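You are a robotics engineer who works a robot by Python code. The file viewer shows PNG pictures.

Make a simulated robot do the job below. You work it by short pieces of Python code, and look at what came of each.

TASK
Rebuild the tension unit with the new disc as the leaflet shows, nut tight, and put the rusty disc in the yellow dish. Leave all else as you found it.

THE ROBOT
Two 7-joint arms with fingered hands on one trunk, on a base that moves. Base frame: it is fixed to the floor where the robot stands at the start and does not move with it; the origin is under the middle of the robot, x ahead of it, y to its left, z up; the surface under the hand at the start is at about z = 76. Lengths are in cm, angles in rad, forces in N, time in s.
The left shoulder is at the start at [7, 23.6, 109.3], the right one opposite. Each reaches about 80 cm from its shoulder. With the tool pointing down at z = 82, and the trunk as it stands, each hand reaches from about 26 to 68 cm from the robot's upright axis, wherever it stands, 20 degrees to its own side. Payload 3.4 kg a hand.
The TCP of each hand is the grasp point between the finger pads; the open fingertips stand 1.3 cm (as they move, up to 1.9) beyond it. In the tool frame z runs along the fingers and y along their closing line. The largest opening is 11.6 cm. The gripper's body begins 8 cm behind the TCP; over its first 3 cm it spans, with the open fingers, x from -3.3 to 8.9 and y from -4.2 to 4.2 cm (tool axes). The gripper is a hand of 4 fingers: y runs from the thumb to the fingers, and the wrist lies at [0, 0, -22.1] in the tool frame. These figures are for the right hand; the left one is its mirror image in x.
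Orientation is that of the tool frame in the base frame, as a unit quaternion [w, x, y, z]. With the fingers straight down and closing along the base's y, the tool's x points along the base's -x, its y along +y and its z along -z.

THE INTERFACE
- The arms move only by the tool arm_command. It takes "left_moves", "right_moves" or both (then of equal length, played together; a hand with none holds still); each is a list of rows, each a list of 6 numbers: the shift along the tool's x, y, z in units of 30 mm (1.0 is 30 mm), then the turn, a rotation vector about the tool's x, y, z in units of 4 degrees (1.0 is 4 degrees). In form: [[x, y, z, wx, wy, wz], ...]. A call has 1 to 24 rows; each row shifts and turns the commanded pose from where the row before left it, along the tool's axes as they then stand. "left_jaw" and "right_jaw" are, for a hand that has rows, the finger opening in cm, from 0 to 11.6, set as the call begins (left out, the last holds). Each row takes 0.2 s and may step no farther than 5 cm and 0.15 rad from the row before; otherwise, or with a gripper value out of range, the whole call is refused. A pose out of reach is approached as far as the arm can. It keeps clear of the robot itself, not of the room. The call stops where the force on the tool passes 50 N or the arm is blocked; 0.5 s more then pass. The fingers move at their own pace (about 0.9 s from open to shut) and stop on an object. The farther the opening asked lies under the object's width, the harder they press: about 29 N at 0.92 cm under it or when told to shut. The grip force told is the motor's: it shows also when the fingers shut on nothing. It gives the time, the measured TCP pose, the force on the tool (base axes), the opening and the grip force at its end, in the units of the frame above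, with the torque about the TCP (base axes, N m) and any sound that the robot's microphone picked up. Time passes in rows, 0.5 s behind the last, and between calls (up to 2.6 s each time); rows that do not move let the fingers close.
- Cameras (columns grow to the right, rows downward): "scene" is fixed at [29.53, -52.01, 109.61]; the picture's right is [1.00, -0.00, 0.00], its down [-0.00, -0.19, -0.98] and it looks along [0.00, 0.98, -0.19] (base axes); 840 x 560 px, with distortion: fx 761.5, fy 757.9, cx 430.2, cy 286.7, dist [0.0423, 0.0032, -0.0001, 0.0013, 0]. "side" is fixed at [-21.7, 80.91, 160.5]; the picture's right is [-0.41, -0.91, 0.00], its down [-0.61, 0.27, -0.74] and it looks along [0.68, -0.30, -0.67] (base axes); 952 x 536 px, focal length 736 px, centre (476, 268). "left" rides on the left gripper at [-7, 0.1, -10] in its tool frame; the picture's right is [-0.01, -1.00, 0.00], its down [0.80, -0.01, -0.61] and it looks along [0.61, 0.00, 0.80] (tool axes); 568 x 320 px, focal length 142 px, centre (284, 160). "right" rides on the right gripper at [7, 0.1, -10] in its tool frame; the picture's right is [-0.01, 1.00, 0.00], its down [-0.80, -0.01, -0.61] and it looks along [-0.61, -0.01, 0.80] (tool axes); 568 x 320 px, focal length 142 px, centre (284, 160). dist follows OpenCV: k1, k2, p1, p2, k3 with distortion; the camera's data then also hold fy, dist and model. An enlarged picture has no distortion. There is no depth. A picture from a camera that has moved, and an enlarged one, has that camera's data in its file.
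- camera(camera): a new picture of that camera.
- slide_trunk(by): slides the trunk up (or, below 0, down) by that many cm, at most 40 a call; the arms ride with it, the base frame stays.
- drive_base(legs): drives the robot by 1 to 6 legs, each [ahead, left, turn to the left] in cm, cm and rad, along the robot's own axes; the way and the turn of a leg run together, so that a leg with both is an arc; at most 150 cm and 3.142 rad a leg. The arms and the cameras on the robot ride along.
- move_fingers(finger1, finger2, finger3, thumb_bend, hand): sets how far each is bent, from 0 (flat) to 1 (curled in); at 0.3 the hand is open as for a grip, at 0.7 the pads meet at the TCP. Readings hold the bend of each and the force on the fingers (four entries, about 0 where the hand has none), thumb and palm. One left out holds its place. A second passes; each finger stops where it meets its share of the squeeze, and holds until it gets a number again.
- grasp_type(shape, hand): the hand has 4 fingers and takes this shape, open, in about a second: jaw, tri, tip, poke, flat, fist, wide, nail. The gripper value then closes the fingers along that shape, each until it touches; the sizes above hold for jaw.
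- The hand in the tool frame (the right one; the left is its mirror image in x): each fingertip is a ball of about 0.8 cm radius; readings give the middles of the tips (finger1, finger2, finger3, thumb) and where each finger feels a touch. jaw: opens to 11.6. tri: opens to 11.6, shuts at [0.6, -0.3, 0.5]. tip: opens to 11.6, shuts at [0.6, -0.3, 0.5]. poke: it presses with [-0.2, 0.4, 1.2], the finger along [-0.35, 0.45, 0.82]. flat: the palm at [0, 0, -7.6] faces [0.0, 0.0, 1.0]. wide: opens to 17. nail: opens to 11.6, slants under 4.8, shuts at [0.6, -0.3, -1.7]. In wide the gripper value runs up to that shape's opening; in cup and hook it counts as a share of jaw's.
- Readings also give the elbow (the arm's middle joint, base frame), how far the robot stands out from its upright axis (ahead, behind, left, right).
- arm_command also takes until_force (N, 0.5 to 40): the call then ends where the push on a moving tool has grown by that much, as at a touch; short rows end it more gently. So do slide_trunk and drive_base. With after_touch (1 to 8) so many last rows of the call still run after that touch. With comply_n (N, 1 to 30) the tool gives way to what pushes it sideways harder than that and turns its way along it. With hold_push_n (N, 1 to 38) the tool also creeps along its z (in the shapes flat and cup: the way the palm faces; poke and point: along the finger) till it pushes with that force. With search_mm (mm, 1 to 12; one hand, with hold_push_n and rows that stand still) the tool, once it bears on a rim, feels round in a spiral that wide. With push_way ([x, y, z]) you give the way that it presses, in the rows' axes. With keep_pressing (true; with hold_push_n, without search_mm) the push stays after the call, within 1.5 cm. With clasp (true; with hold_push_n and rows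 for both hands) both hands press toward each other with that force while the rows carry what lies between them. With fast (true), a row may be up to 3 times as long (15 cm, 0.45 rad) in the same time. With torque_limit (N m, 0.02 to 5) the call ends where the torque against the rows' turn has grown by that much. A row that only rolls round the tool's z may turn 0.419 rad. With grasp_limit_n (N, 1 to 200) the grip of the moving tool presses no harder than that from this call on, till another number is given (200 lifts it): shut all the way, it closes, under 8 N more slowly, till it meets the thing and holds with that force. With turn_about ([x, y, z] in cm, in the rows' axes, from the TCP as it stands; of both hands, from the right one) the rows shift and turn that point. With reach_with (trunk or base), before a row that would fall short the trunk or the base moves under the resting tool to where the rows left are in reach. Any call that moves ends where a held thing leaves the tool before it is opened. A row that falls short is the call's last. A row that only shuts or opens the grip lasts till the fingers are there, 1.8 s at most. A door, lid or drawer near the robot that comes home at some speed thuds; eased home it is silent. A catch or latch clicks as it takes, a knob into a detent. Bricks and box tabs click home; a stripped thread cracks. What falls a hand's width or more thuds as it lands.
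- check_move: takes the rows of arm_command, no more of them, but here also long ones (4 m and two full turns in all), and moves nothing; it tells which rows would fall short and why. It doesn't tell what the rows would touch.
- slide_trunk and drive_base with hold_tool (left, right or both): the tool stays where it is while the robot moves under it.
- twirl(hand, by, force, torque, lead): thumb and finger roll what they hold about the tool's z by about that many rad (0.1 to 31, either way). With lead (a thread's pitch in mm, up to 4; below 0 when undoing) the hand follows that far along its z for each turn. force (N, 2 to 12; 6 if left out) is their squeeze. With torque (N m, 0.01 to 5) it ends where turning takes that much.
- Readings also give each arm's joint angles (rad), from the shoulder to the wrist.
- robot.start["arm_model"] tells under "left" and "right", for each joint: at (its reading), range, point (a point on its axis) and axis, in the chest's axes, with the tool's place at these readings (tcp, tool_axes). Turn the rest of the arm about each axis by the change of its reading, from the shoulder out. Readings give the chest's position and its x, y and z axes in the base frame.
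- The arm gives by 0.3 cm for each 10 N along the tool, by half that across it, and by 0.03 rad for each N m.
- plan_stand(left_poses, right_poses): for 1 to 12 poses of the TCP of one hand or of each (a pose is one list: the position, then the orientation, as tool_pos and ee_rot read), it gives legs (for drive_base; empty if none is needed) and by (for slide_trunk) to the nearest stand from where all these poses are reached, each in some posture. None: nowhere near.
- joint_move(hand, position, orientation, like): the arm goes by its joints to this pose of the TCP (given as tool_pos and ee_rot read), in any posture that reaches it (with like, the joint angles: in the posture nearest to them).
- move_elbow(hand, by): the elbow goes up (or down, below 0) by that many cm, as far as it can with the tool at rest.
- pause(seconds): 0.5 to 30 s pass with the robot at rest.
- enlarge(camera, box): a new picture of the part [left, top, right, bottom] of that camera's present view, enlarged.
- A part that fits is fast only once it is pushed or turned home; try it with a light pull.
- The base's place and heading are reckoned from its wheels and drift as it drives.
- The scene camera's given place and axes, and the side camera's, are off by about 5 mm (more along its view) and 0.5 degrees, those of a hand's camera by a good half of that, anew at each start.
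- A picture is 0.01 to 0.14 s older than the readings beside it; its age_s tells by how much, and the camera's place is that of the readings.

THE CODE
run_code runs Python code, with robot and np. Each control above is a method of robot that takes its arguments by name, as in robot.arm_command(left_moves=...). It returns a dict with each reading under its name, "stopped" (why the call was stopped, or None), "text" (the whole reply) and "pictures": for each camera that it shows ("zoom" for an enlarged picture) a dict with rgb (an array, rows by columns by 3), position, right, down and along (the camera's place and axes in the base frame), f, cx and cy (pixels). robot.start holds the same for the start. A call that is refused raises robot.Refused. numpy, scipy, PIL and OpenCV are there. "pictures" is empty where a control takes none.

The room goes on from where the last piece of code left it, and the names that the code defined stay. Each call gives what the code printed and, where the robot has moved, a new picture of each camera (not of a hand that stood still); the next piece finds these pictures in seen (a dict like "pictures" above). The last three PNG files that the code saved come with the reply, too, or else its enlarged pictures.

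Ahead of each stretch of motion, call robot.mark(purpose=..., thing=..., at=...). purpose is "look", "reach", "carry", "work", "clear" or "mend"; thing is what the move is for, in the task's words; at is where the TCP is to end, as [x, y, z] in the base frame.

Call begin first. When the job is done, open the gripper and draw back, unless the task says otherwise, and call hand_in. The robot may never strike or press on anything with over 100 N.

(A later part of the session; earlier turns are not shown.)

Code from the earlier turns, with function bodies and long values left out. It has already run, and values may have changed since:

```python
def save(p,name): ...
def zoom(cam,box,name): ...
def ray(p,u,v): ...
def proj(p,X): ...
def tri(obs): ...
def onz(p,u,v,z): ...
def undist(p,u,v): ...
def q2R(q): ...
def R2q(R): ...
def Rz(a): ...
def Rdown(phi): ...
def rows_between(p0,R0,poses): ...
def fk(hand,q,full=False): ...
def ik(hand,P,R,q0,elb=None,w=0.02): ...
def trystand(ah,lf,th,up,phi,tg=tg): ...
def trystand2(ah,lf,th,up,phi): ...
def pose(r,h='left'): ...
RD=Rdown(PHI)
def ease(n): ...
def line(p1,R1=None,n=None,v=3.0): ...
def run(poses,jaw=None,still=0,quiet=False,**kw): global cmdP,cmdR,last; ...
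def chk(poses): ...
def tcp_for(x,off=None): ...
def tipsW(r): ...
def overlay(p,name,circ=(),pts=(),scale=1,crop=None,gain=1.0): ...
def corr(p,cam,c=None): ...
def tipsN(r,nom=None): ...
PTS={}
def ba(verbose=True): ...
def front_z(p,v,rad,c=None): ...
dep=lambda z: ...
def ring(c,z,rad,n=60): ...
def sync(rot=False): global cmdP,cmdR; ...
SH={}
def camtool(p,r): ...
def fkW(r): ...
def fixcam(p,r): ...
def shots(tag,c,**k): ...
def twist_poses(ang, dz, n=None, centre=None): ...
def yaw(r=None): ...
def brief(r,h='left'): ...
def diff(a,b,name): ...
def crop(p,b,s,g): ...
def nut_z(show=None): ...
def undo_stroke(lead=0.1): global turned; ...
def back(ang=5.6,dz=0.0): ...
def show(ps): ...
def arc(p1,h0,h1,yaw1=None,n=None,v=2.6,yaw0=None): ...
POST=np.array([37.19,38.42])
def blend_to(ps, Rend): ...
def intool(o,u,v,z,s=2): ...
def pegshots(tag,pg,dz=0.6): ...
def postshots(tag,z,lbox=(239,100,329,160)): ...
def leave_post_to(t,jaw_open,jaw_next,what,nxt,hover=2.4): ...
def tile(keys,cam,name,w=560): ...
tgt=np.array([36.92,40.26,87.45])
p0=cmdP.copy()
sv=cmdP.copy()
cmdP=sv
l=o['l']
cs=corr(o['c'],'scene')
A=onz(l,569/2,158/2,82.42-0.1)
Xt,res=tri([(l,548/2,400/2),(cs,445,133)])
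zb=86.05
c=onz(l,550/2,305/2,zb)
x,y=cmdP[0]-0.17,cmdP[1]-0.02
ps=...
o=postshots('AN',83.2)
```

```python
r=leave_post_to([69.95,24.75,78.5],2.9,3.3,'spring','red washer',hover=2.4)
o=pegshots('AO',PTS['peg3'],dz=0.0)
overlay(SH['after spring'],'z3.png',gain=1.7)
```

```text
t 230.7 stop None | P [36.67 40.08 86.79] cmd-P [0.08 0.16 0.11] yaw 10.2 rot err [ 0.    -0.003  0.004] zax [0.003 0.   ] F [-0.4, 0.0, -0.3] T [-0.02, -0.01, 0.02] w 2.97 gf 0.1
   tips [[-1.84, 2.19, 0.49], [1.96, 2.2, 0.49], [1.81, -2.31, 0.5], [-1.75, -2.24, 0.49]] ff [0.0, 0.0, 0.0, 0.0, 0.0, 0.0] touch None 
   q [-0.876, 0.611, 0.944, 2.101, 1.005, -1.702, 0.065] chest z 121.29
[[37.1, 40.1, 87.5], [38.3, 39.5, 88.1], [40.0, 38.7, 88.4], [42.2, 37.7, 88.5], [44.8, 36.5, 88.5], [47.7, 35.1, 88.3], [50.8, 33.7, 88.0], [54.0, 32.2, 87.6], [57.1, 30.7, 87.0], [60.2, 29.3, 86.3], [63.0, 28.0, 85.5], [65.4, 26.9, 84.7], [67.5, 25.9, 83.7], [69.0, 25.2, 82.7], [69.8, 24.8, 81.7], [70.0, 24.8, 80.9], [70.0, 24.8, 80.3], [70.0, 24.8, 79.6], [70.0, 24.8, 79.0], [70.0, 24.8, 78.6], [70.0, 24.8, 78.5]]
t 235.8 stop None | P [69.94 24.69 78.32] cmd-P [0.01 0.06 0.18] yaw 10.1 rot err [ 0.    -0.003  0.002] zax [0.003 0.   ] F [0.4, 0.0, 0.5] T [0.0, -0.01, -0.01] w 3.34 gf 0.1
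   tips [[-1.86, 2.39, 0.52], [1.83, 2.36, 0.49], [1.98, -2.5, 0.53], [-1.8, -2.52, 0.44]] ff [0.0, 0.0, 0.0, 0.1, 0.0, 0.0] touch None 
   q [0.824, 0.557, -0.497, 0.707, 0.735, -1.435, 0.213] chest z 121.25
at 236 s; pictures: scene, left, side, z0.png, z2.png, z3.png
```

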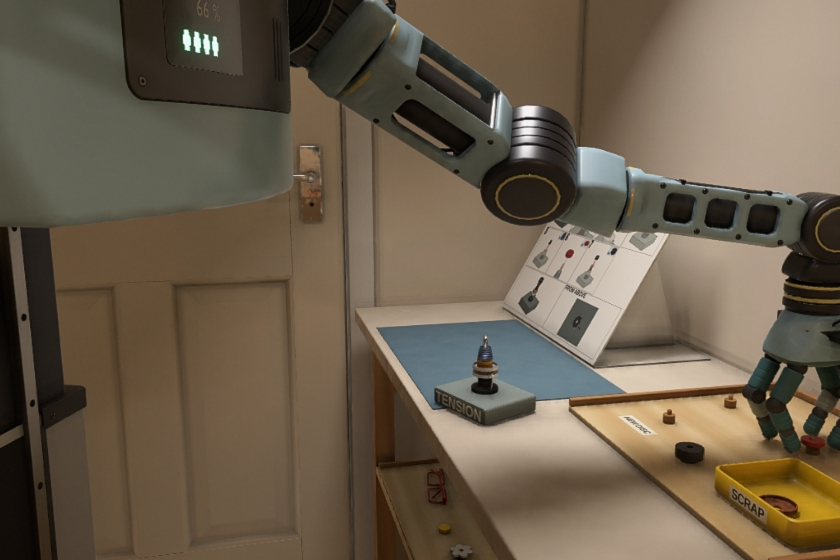

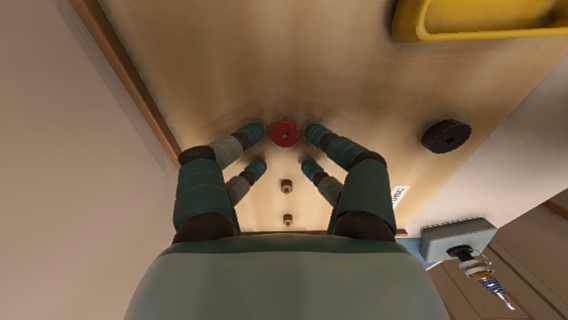

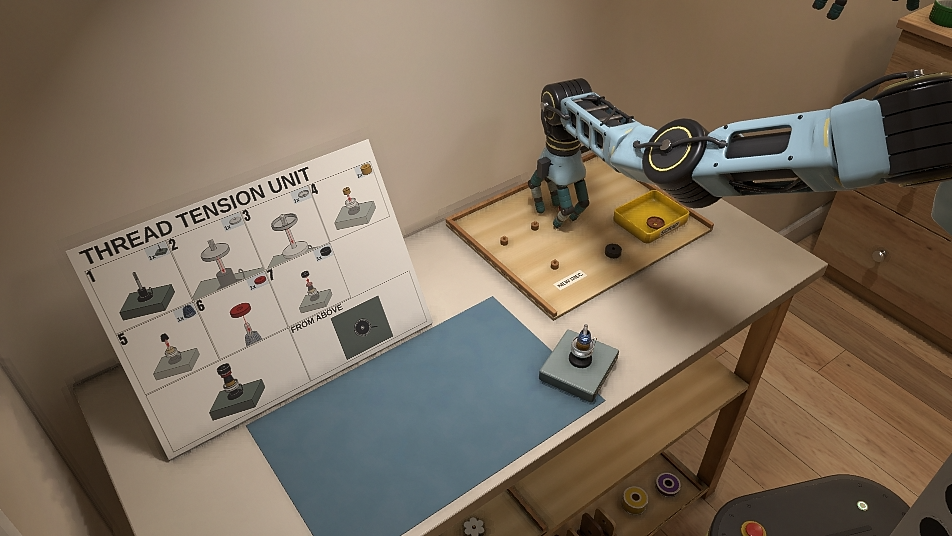

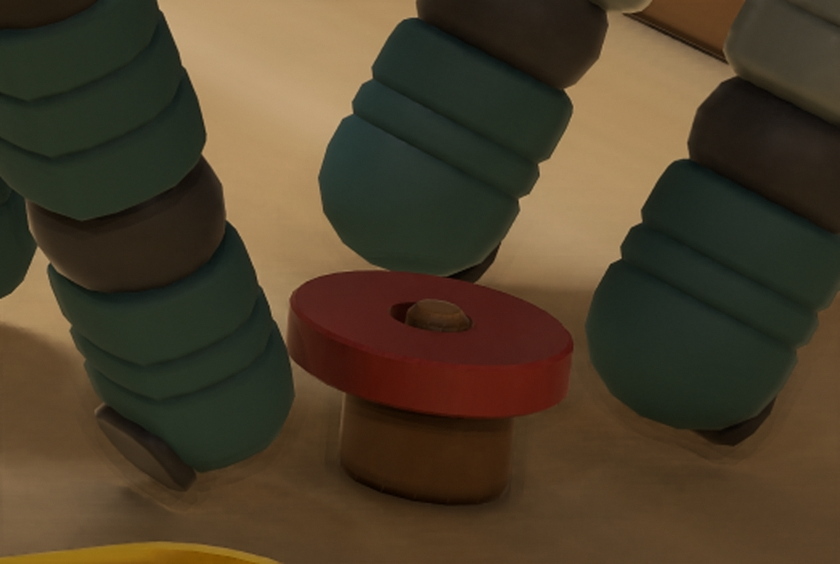

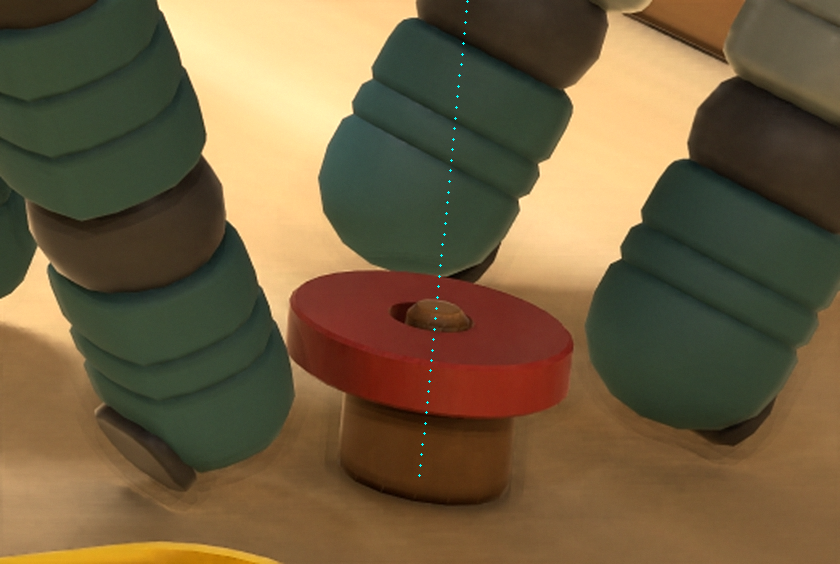

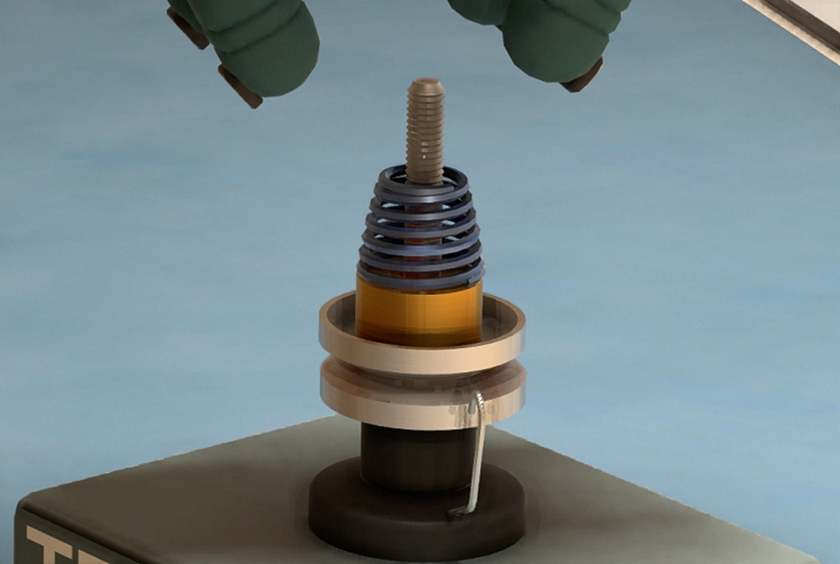

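```python
for k in ['O','Q','Q2','R1','R2','R3','AO']:
    s=SH[k]['state']; print(k,s['clock'],s['left_tool_pos'],s['left_grip_width'],s['left_grip_force'],s['left_fingertips'][0],s['left_fingertips'][3],list(SH[k].keys()))
tile(['O','Q','Q2','R1','R2','R3'],'l','z2.png'); tile(['O','Q','Q2','R1','R2','R3'],'c','z3.png')
l=SH['AO']['l']; P,R=pose(SH['AO']['state'])
tips=[P+R@np.array(t) for t in SH['AO']['state']['left_fingertips']]
overlay(l,'z1.png',scale=2,gain=1.7,circ=[(tips[0],0.8),(tips[3],0.8)],pts=ring(P+R@np.array([-1.88,0,0]),P[2]-0.22,1.135))
```

```text
O 93.5 [36.73, 40.23, 84.68] 3.45 0.0 [-1.85, 2.54, 0.4] [-1.92, -2.38, 0.42] ['state', 'l', 'c', 's']
Q 96.2 [36.85, 40.09, 84.68] 1.29 5.0 [-1.96, 1.65, 0.39] [-1.95, -1.78, 0.44] ['state', 'l', 'c', 's']
Q2 97.8 [37.11, 40.15, 86.85] 1.29 5.2 [-1.96, 1.65, 0.39] [-1.81, -1.63, 0.36] ['state', 'l', 'c']
R1 101.4 [69.86, 25.2, 79.58] 1.29 4.7 [-1.96, 1.65, 0.39] [-1.81, -1.63, 0.36] ['state', 'l', 'c', 's']
R2 103.2 [69.81, 24.81, 79.09] 1.28 5.3 [-1.96, 1.65, 0.39] [-1.91, -1.87, 0.38] ['state', 'l', 'c']
R3 104.4 [69.91, 24.88, 78.38] 1.28 5.4 [-1.96, 1.65, 0.39] [-1.91, -1.87, 0.38] ['state', 'l', 'c']
AO 235.8 [69.94, 24.69, 78.32] 3.34 0.1 [-1.86, 2.39, 0.52] [-1.8, -2.52, 0.44] ['state', 'l', 'c']
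at 236 s; pictures: z2.png, z3.png, z1.png
```

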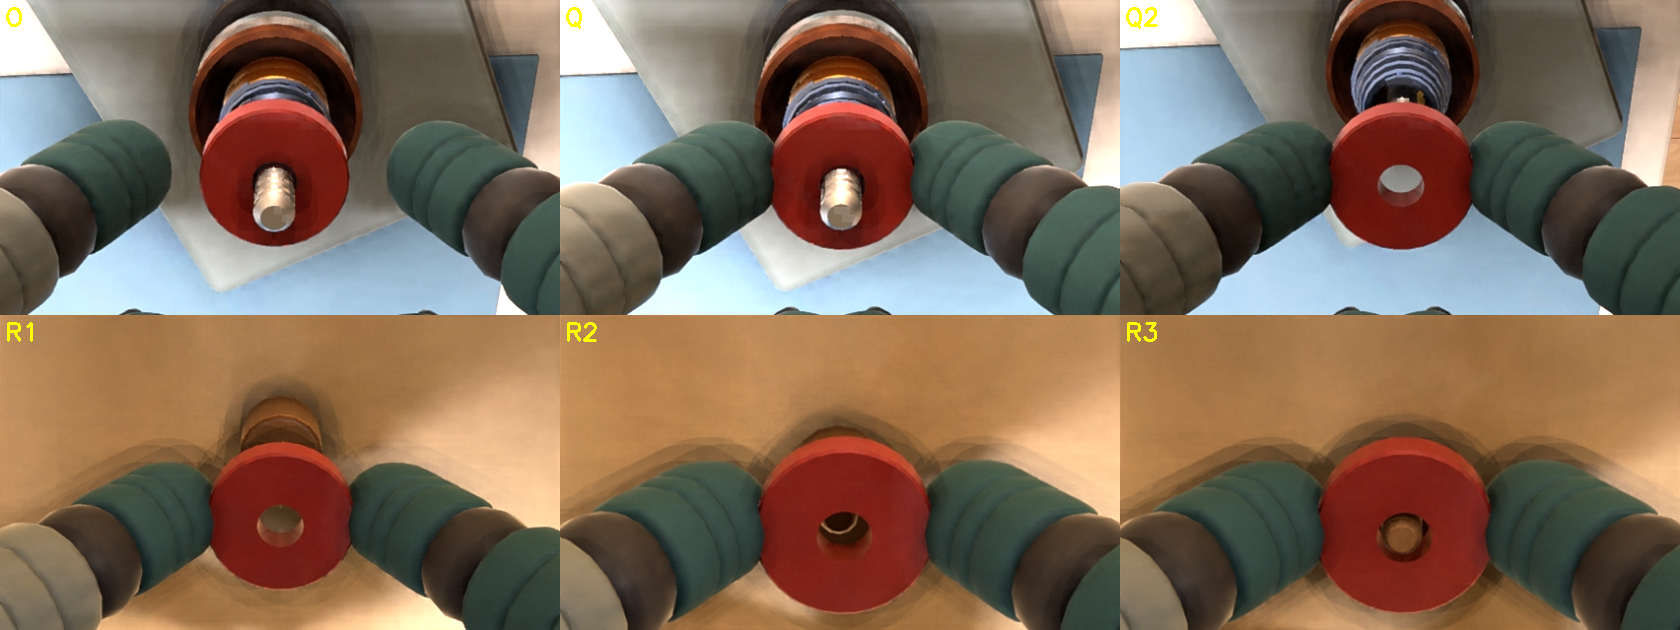

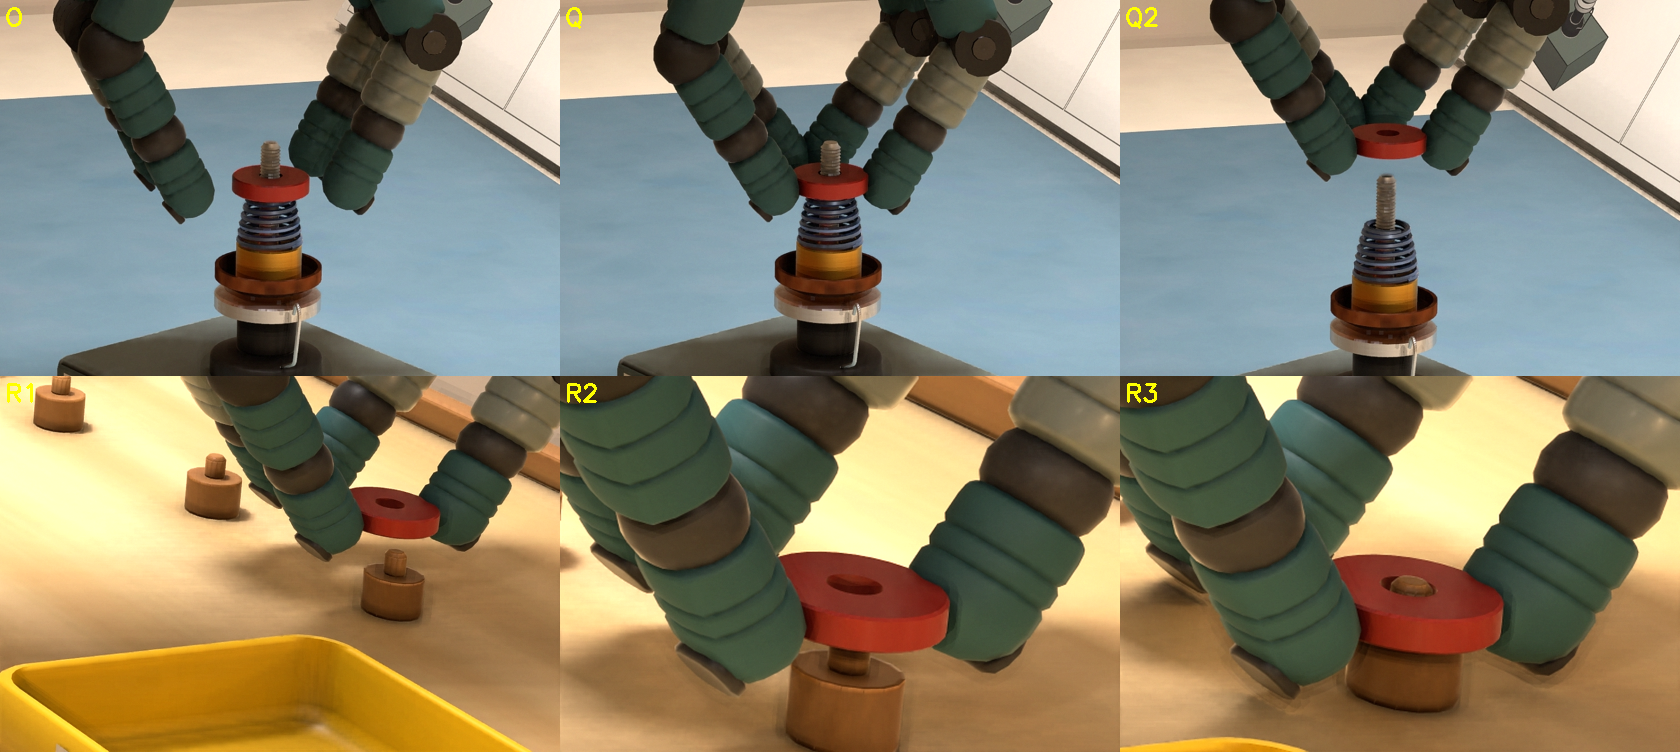

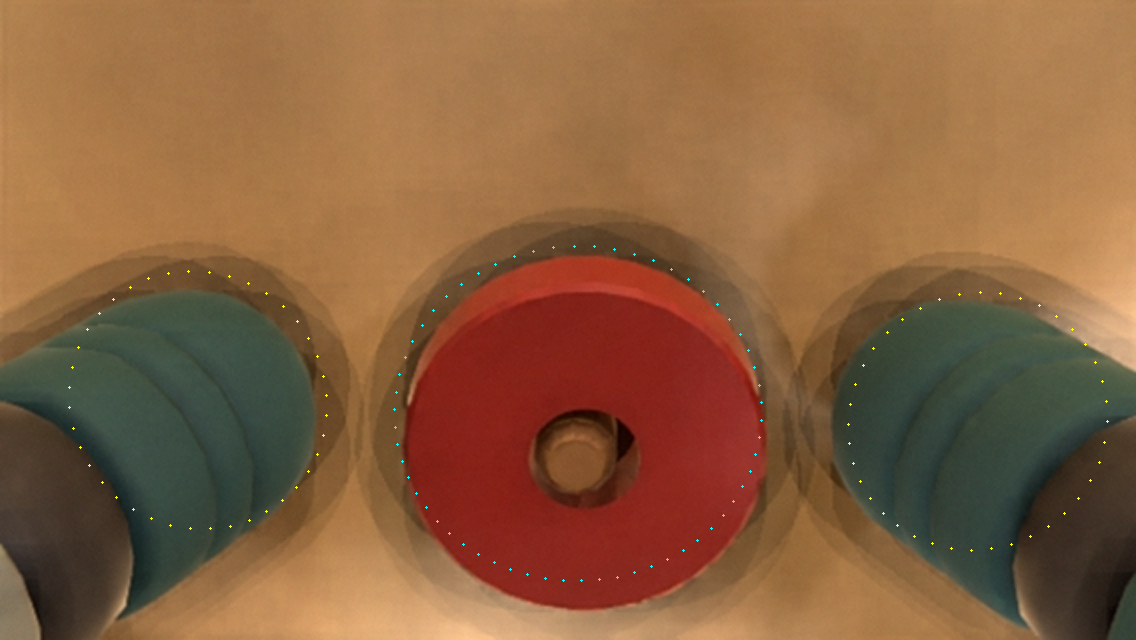

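```python
t=cmdP+RD@np.array([0.08,-0.06,0]); t[2]=78.42
robot.mark(purpose="reach",thing="red washer",at=[float(v) for v in t])
r=run(line(t,n=2),jaw=0,still=6,grasp_limit_n=5)
o=pegshots('AP',PTS['peg3'],dz=0.0)
```

```text
t 238.0 stop None | P [69.75 24.7  78.32] cmd-P [0.127 0.118 0.1  ] yaw 10.1 rot err [0.    0.    0.002] zax [0. 0.] F [-0.01, -0.01, -0.16] T [-0.02, 0.01, -0.01] w 1.19 gf 5.0
   tips [[-1.88, 1.82, 0.42], [1.88, 0.69, 0.33], [1.91, -0.56, 0.42], [-1.82, -1.71, 0.42]] ff [4.7, 0.0, 0.1, 0.0, 4.7, 0.1] touch [[-1.75, 1.26, 0.37], None, None, [-1.93, -1.07, 0.38]] 
   q [0.815, 0.56, -0.494, 0.721, 0.737, -1.438, 0.218] chest z 121.25
at 238 s; pictures: scene, left, side, z1.png, z0.png, z2.png
```

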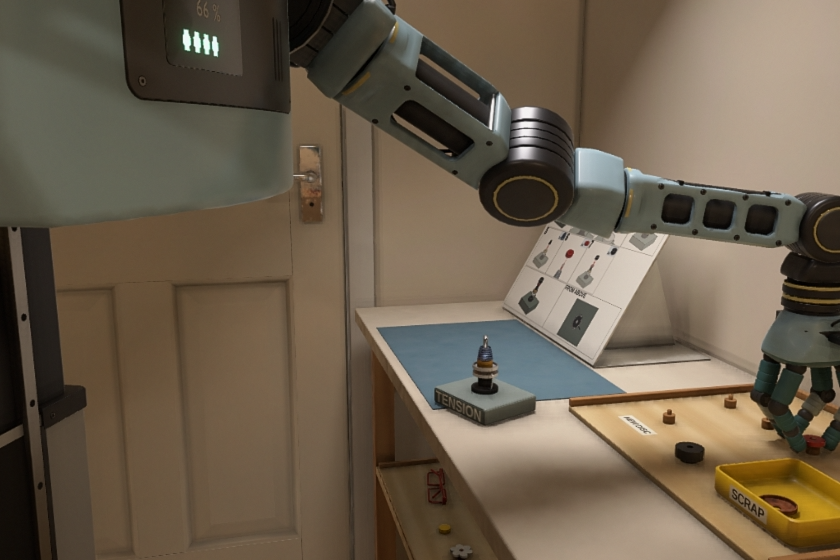

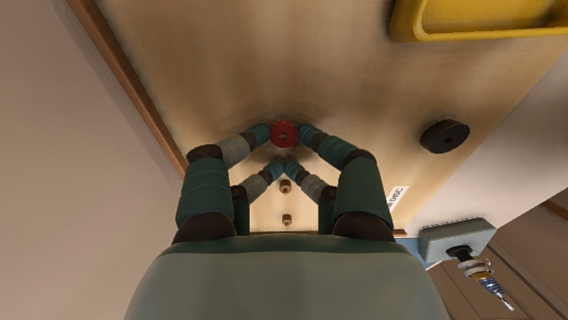

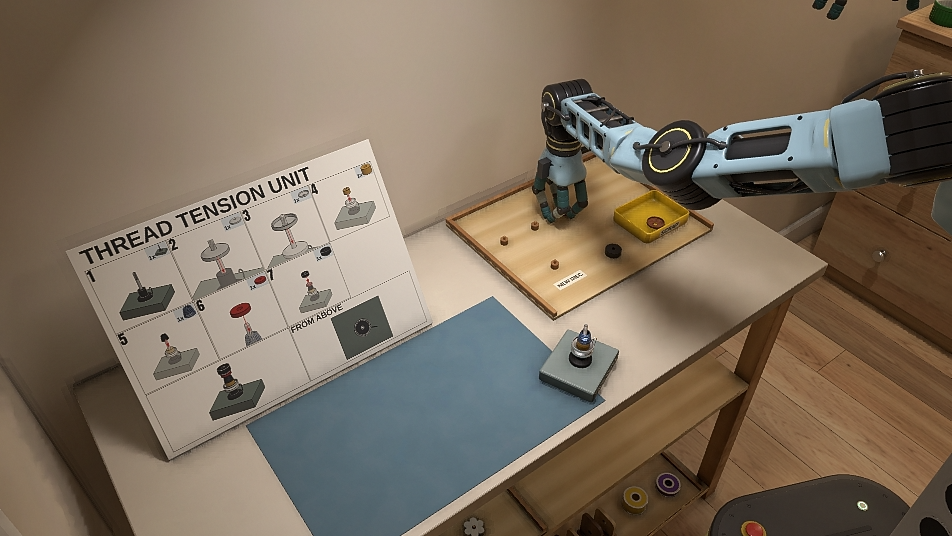

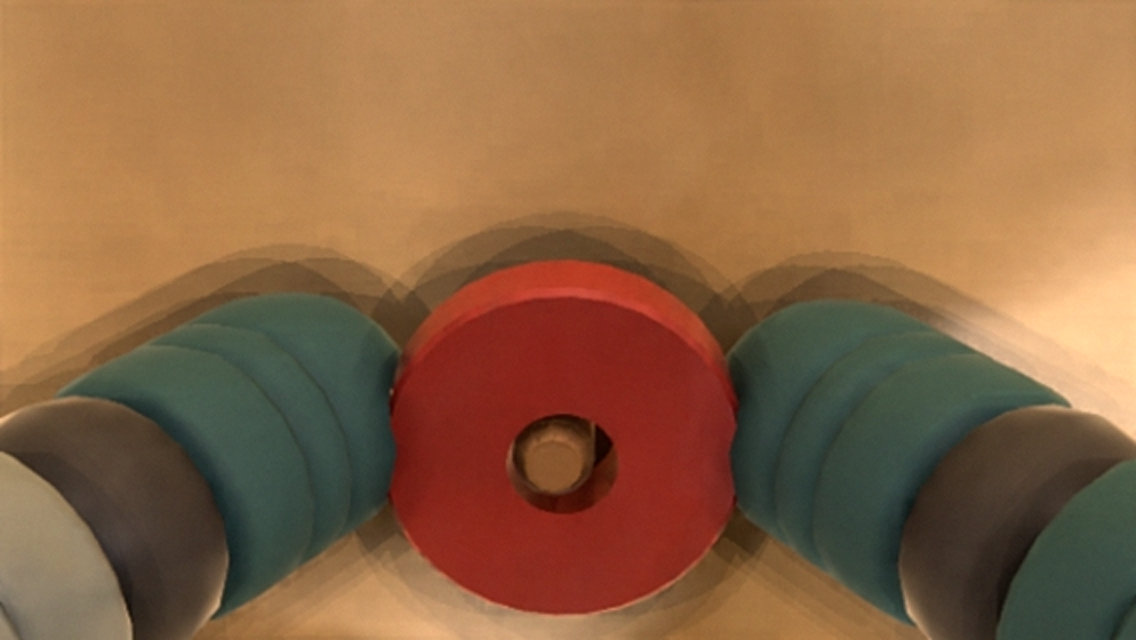

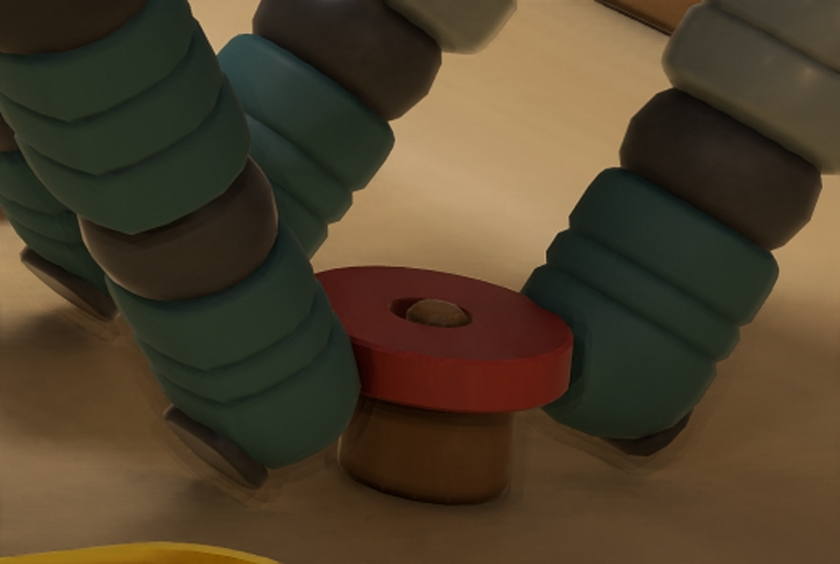

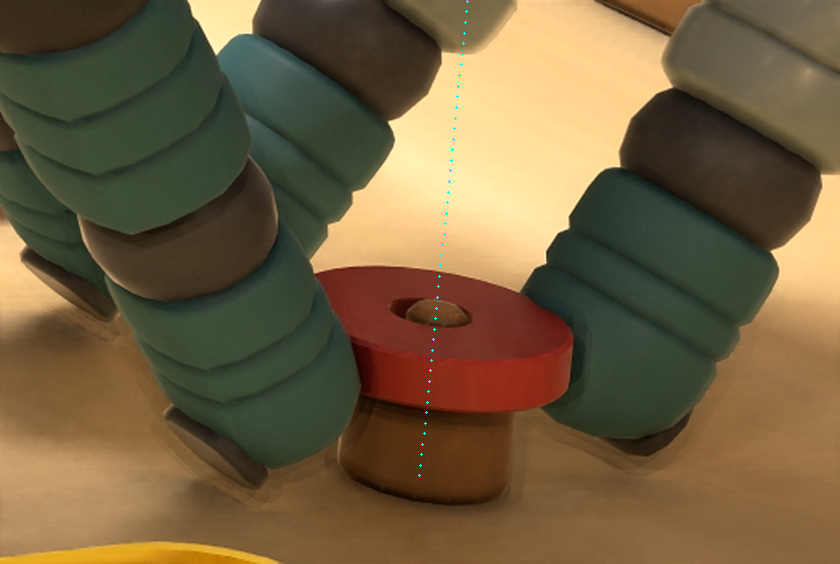

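```python
tgt=np.array([36.86,40.16,87.3])
robot.mark(purpose="carry",thing="red washer",at=[36.86,40.16,84.7])
p0=cmdP.copy()
ps=[(p0+[0,0,0.35],RD),(p0+[0,0,1.2],RD)]
sv=cmdP.copy(); cmdP=p0+[0,0,1.2]
ps+=blend_to(arc(tgt,8,4.5,v=2.5),RD); cmdP=sv
ps+=[(np.array([36.86,40.16,86.85]),RD),(np.array([36.86,40.16,86.7]),RD)]
show(ps)
r=run(ps)
o=postshots('AQ',86.0)
```

```text
[[69.9, 24.8, 78.8], [69.9, 24.8, 79.6], [69.8, 24.9, 80.4], [69.2, 25.2, 81.6], [67.8, 25.8, 83.0], [65.9, 26.7, 84.2], [63.5, 27.8, 85.4], [60.6, 29.1, 86.4], [57.6, 30.5, 87.3], [54.3, 32.0, 88.0], [51.1, 33.5, 88.5], [47.9, 35.0, 88.9], [45.0, 36.4, 89.1], [42.3, 37.6, 89.1], [40.1, 38.7, 89.0], [38.3, 39.5, 88.6], [37.2, 40.0, 88.0], [36.9, 40.2, 87.3], [36.9, 40.2, 86.8], [36.9, 40.2, 86.7]]
t 243.1 stop None | P [36.63 40.08 86.63] cmd-P [0.23 0.08 0.07] yaw 10.1 rot err [ 0.    -0.003  0.002] zax [0.003 0.   ] F [0.2, -0.6, 0.0] T [0.0, 0.0, 0.05] w 1.19 gf 5.1
   tips [[-1.88, 1.82, 0.42], [1.88, 0.69, 0.33], [1.91, -0.56, 0.42], [-1.82, -1.71, 0.42]] ff [4.6, 0.0, 0.1, 0.0, 4.5, 0.0] touch [[-1.87, 1.18, 0.39], None, None, [-2.01, -1.18, 0.36]] 
   q [-0.899, 0.625, 0.942, 2.1, 1.019, -1.681, 0.079] chest z 121.15
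at 243 s; pictures: scene, left, side, z1.png, z0.png, z2.png
```

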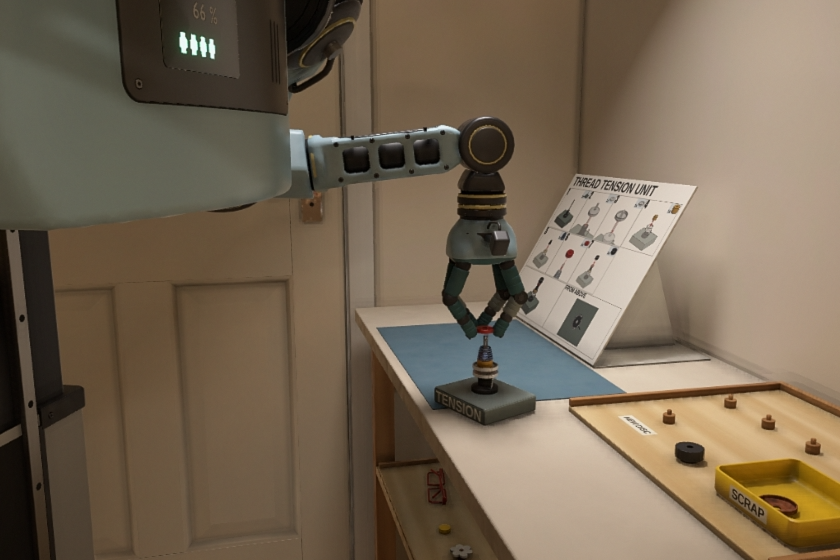

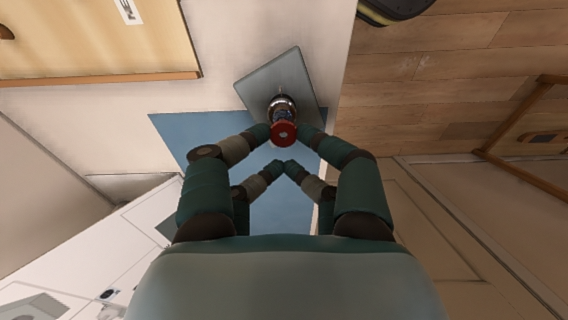

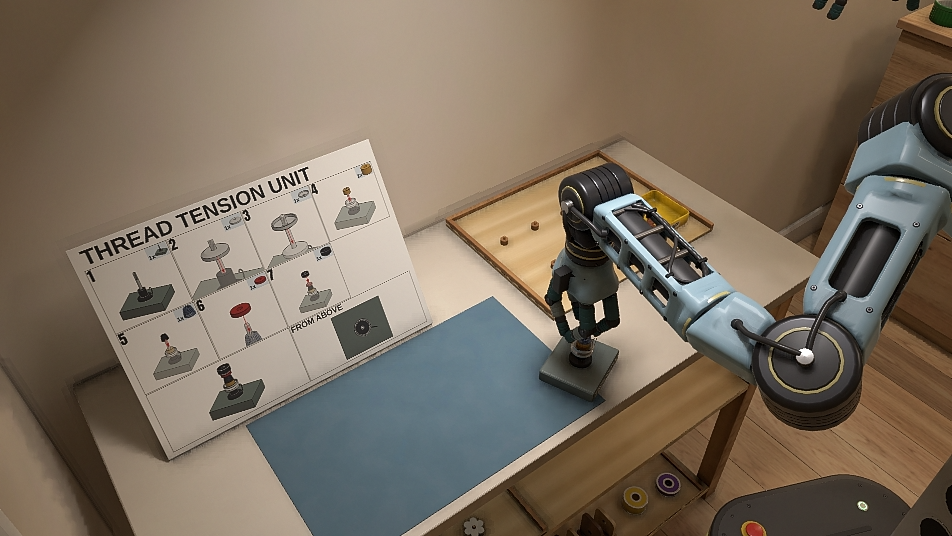

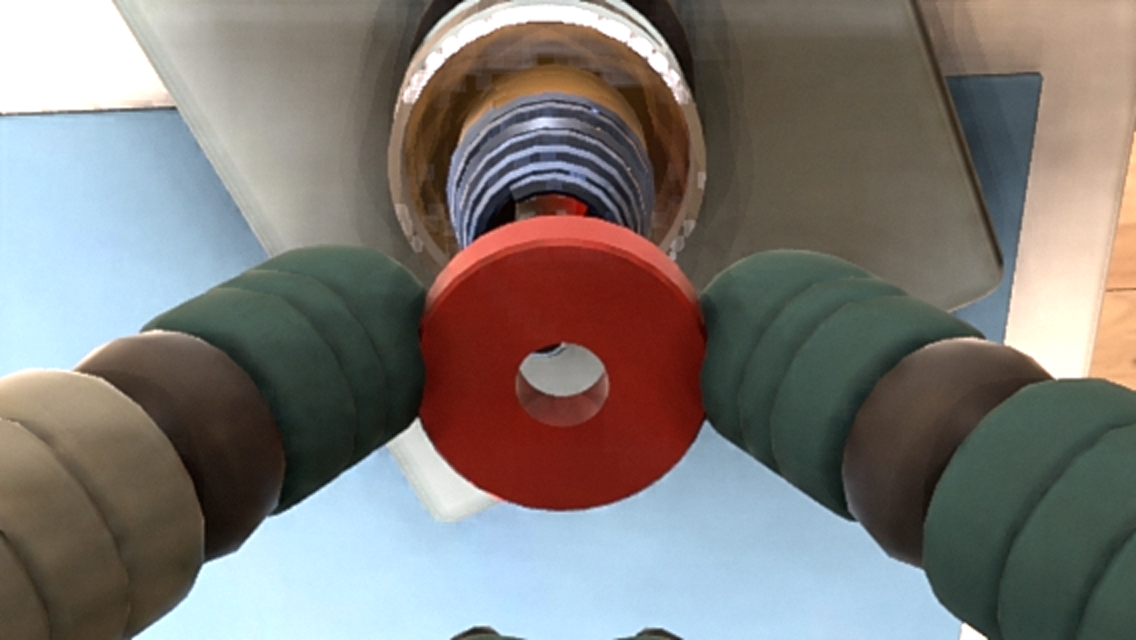

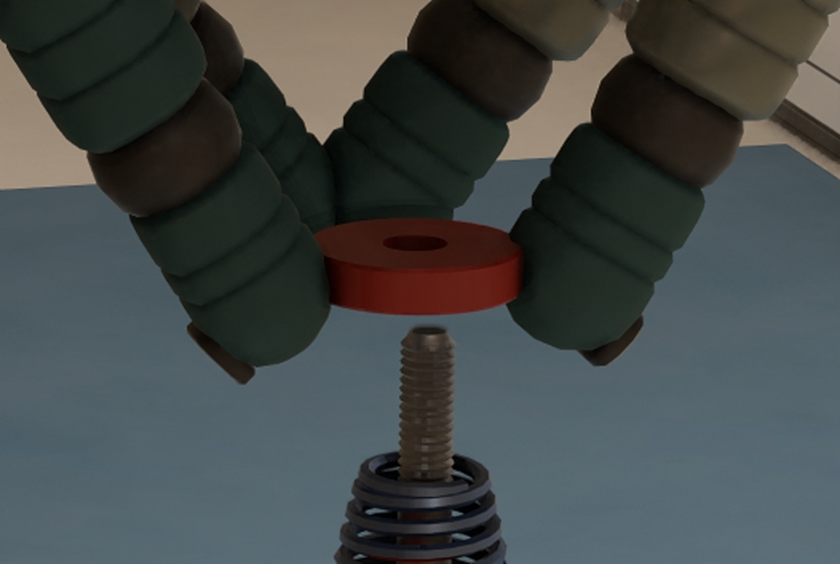

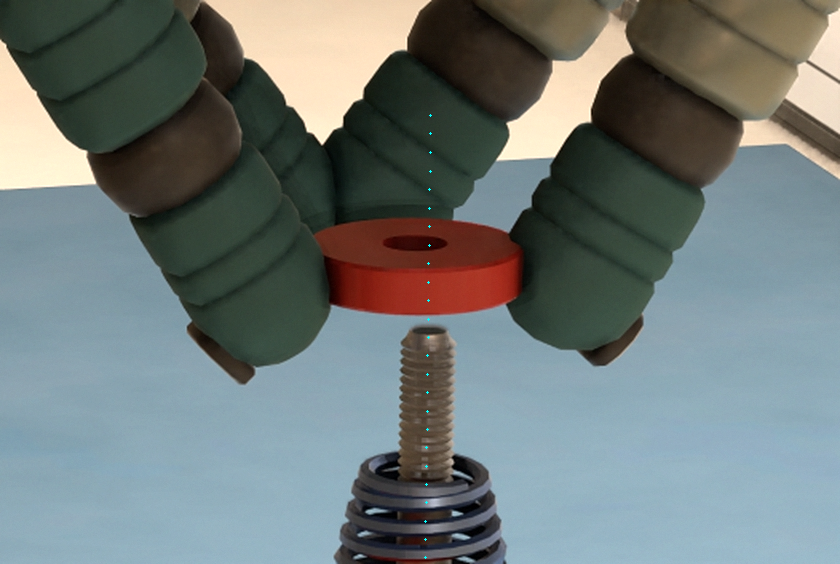

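```python
o=SH['AQ']; l=o['l']; cs=corr(o['c'],'scene')
Xt,res=tri([(l,562/2,384/2),(cs,415.5,243)]); print('washer top',Xt,res)
# post from disc rim (r 1.5, z 81.75)
for z in (81.65,81.75):
    a=onz(l,388/2,165/2,z);b=onz(l,707/2,165/2,z);c=onz(l,548/2,4/2,z); print(z,a,b,c,np.linalg.norm(a-b)/2)
# same for the earlier picture with the washer seated on the post
oq=SH['Q2']; print(oq['state']['left_tool_pos'])
overlay(l,'z1.png',pts=ring(POST+[0.05,0],81.75,1.6)+ring(POST+[0.05,0],83.98,0.75)+ring(Xt,Xt[2],1.135)+ring(Xt,Xt[2],0.345,20),scale=2,gain=1.7)
```

```text
washer top [37.035 38.498 86.408] [0.02 0.02]
81.65 [38.758 38.882 81.65 ] [35.604 38.283 81.65 ] [37.45  37.064 81.65 ] 1.6048191629660198
81.75 [38.752 38.844 81.75 ] [35.62  38.249 81.75 ] [37.453 37.038 81.75 ] 1.5941039459791304
[37.11, 40.15, 86.85]
at 243 s; pictures: z1.png
```

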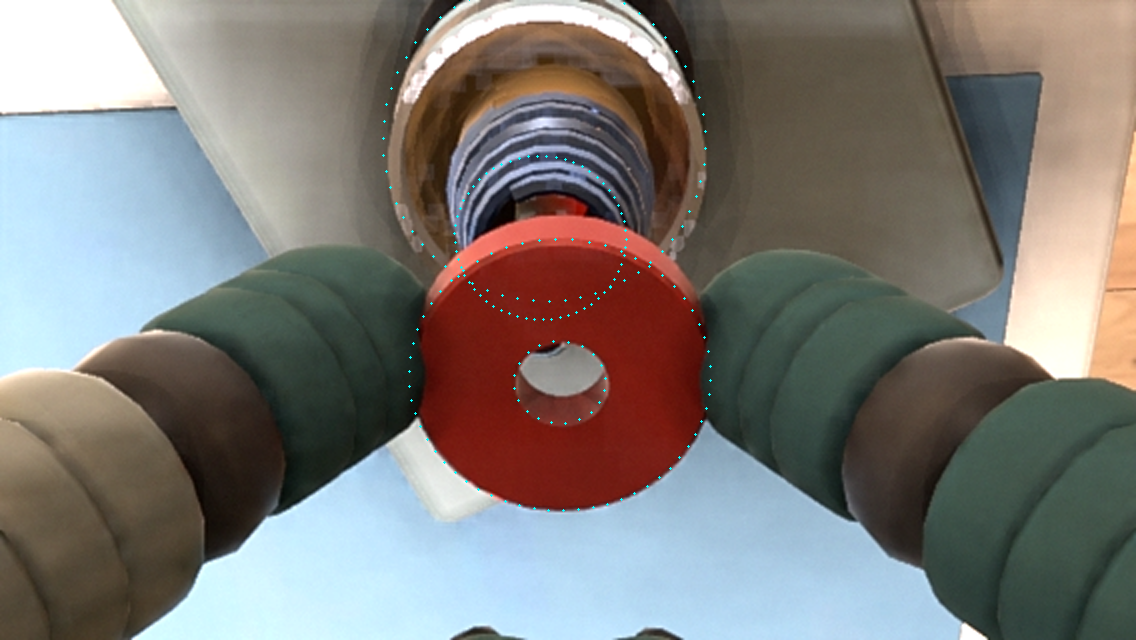

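```python
x,y=cmdP[0]+0.09,cmdP[1]+0.02
r=run([(np.array([x,y,86.55]),RD),(np.array([x,y,86.36]),RD)],until_force=2)
o=postshots('AR',86.0)
```

```text
t 244.0 stop None | P [36.81 40.   86.24] cmd-P [0.14 0.18 0.12] yaw 10.1 rot err [0.    0.    0.002] zax [0. 0.] F [-0.4, -0.1, 0.2] T [0.02, 0.0, -0.02] w 1.19 gf 5.1
   tips [[-1.88, 1.82, 0.42], [1.88, 0.69, 0.33], [1.91, -0.56, 0.42], [-1.82, -1.71, 0.42]] ff [4.6, 0.0, 0.0, 0.0, 4.6, 0.0] touch [[-1.78, 1.19, 0.44], None, None, [-1.9, -1.05, 0.4]] 
   q [-0.894, 0.627, 0.93, 2.094, 1.014, -1.674, 0.08] chest z 121.15
at 244 s; pictures: scene, left, side, z1.png, z0.png, z2.png
```

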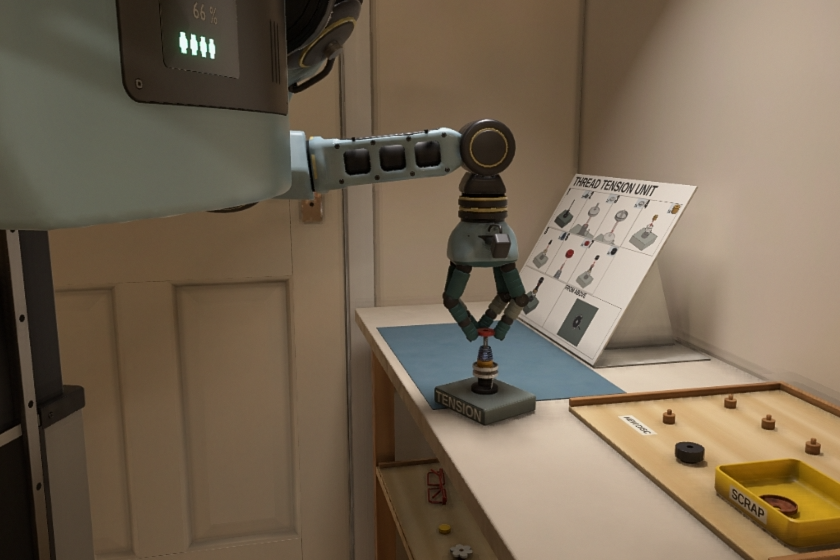

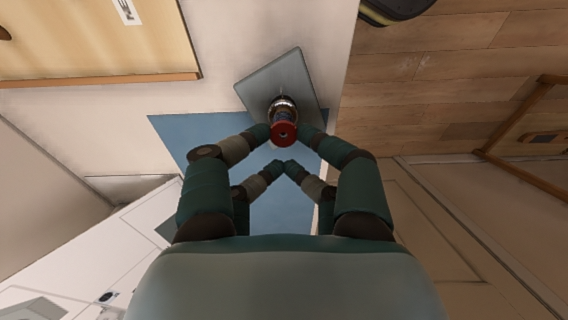

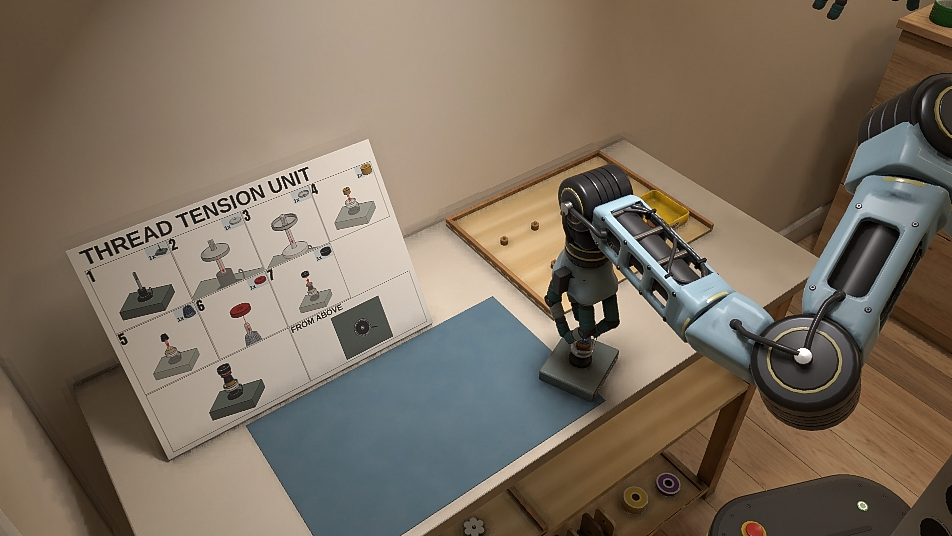

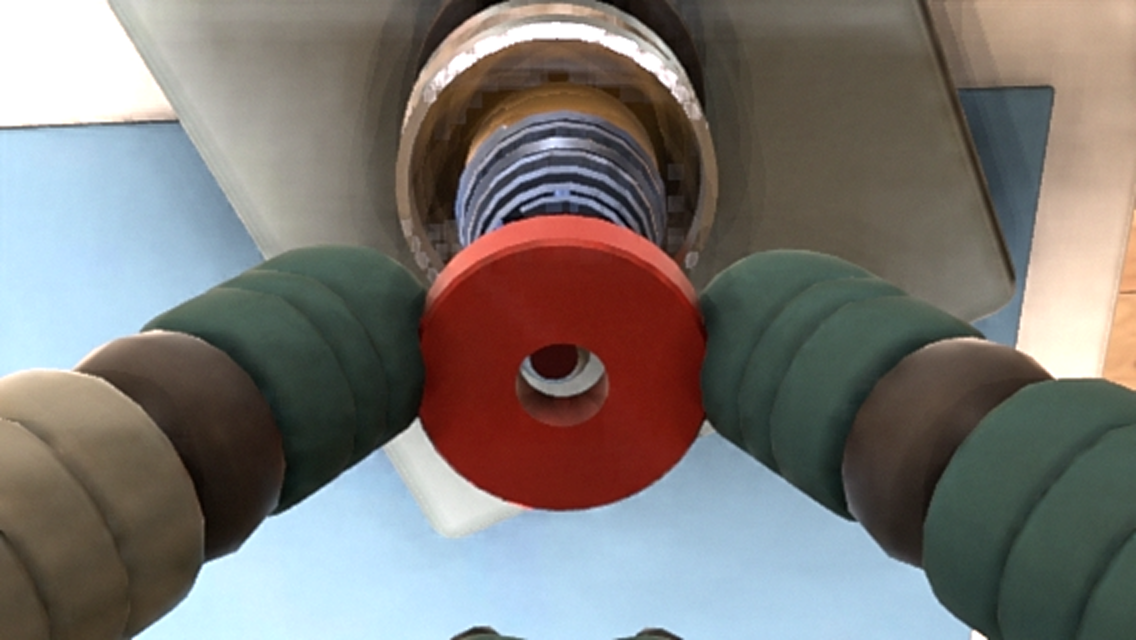

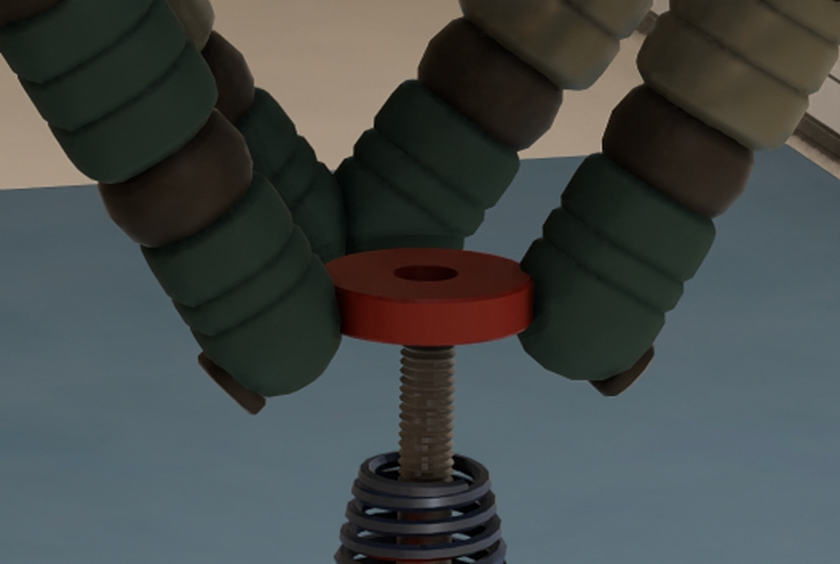

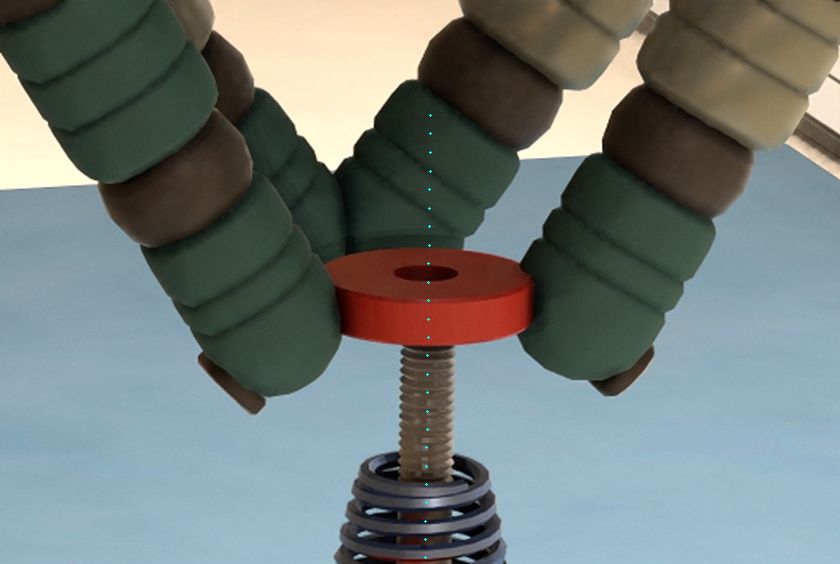

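```python
x,y=cmdP[0]+0.02,cmdP[1]
r=run([(np.array([x,y,z]),RD) for z in (86.15,85.9,85.55,85.2,84.92,84.76)],until_force=3)
o=postshots('AS',84.2)
```

```text
t 245.8 stop None | P [36.88 40.14 84.67] cmd-P [0.09 0.04 0.09] yaw 10.1 rot err [ 0.    -0.003  0.002] zax [0.003 0.   ] F [0.1, -0.1, 1.1] T [-0.01, 0.02, 0.02] w 1.18 gf 5.1
   tips [[-1.88, 1.82, 0.42], [1.88, 0.69, 0.33], [1.91, -0.56, 0.42], [-1.82, -1.71, 0.42]] ff [5.0, 0.0, 0.0, 0.0, 4.8, 0.0] touch [[-1.74, 1.17, 0.44], None, None, [-1.94, -1.11, 0.42]] 
   q [-0.887, 0.621, 0.887, 2.063, 0.988, -1.63, 0.07] chest z 121.16
at 246 s; pictures: scene, left, side, z1.png, z0.png, z2.png
```

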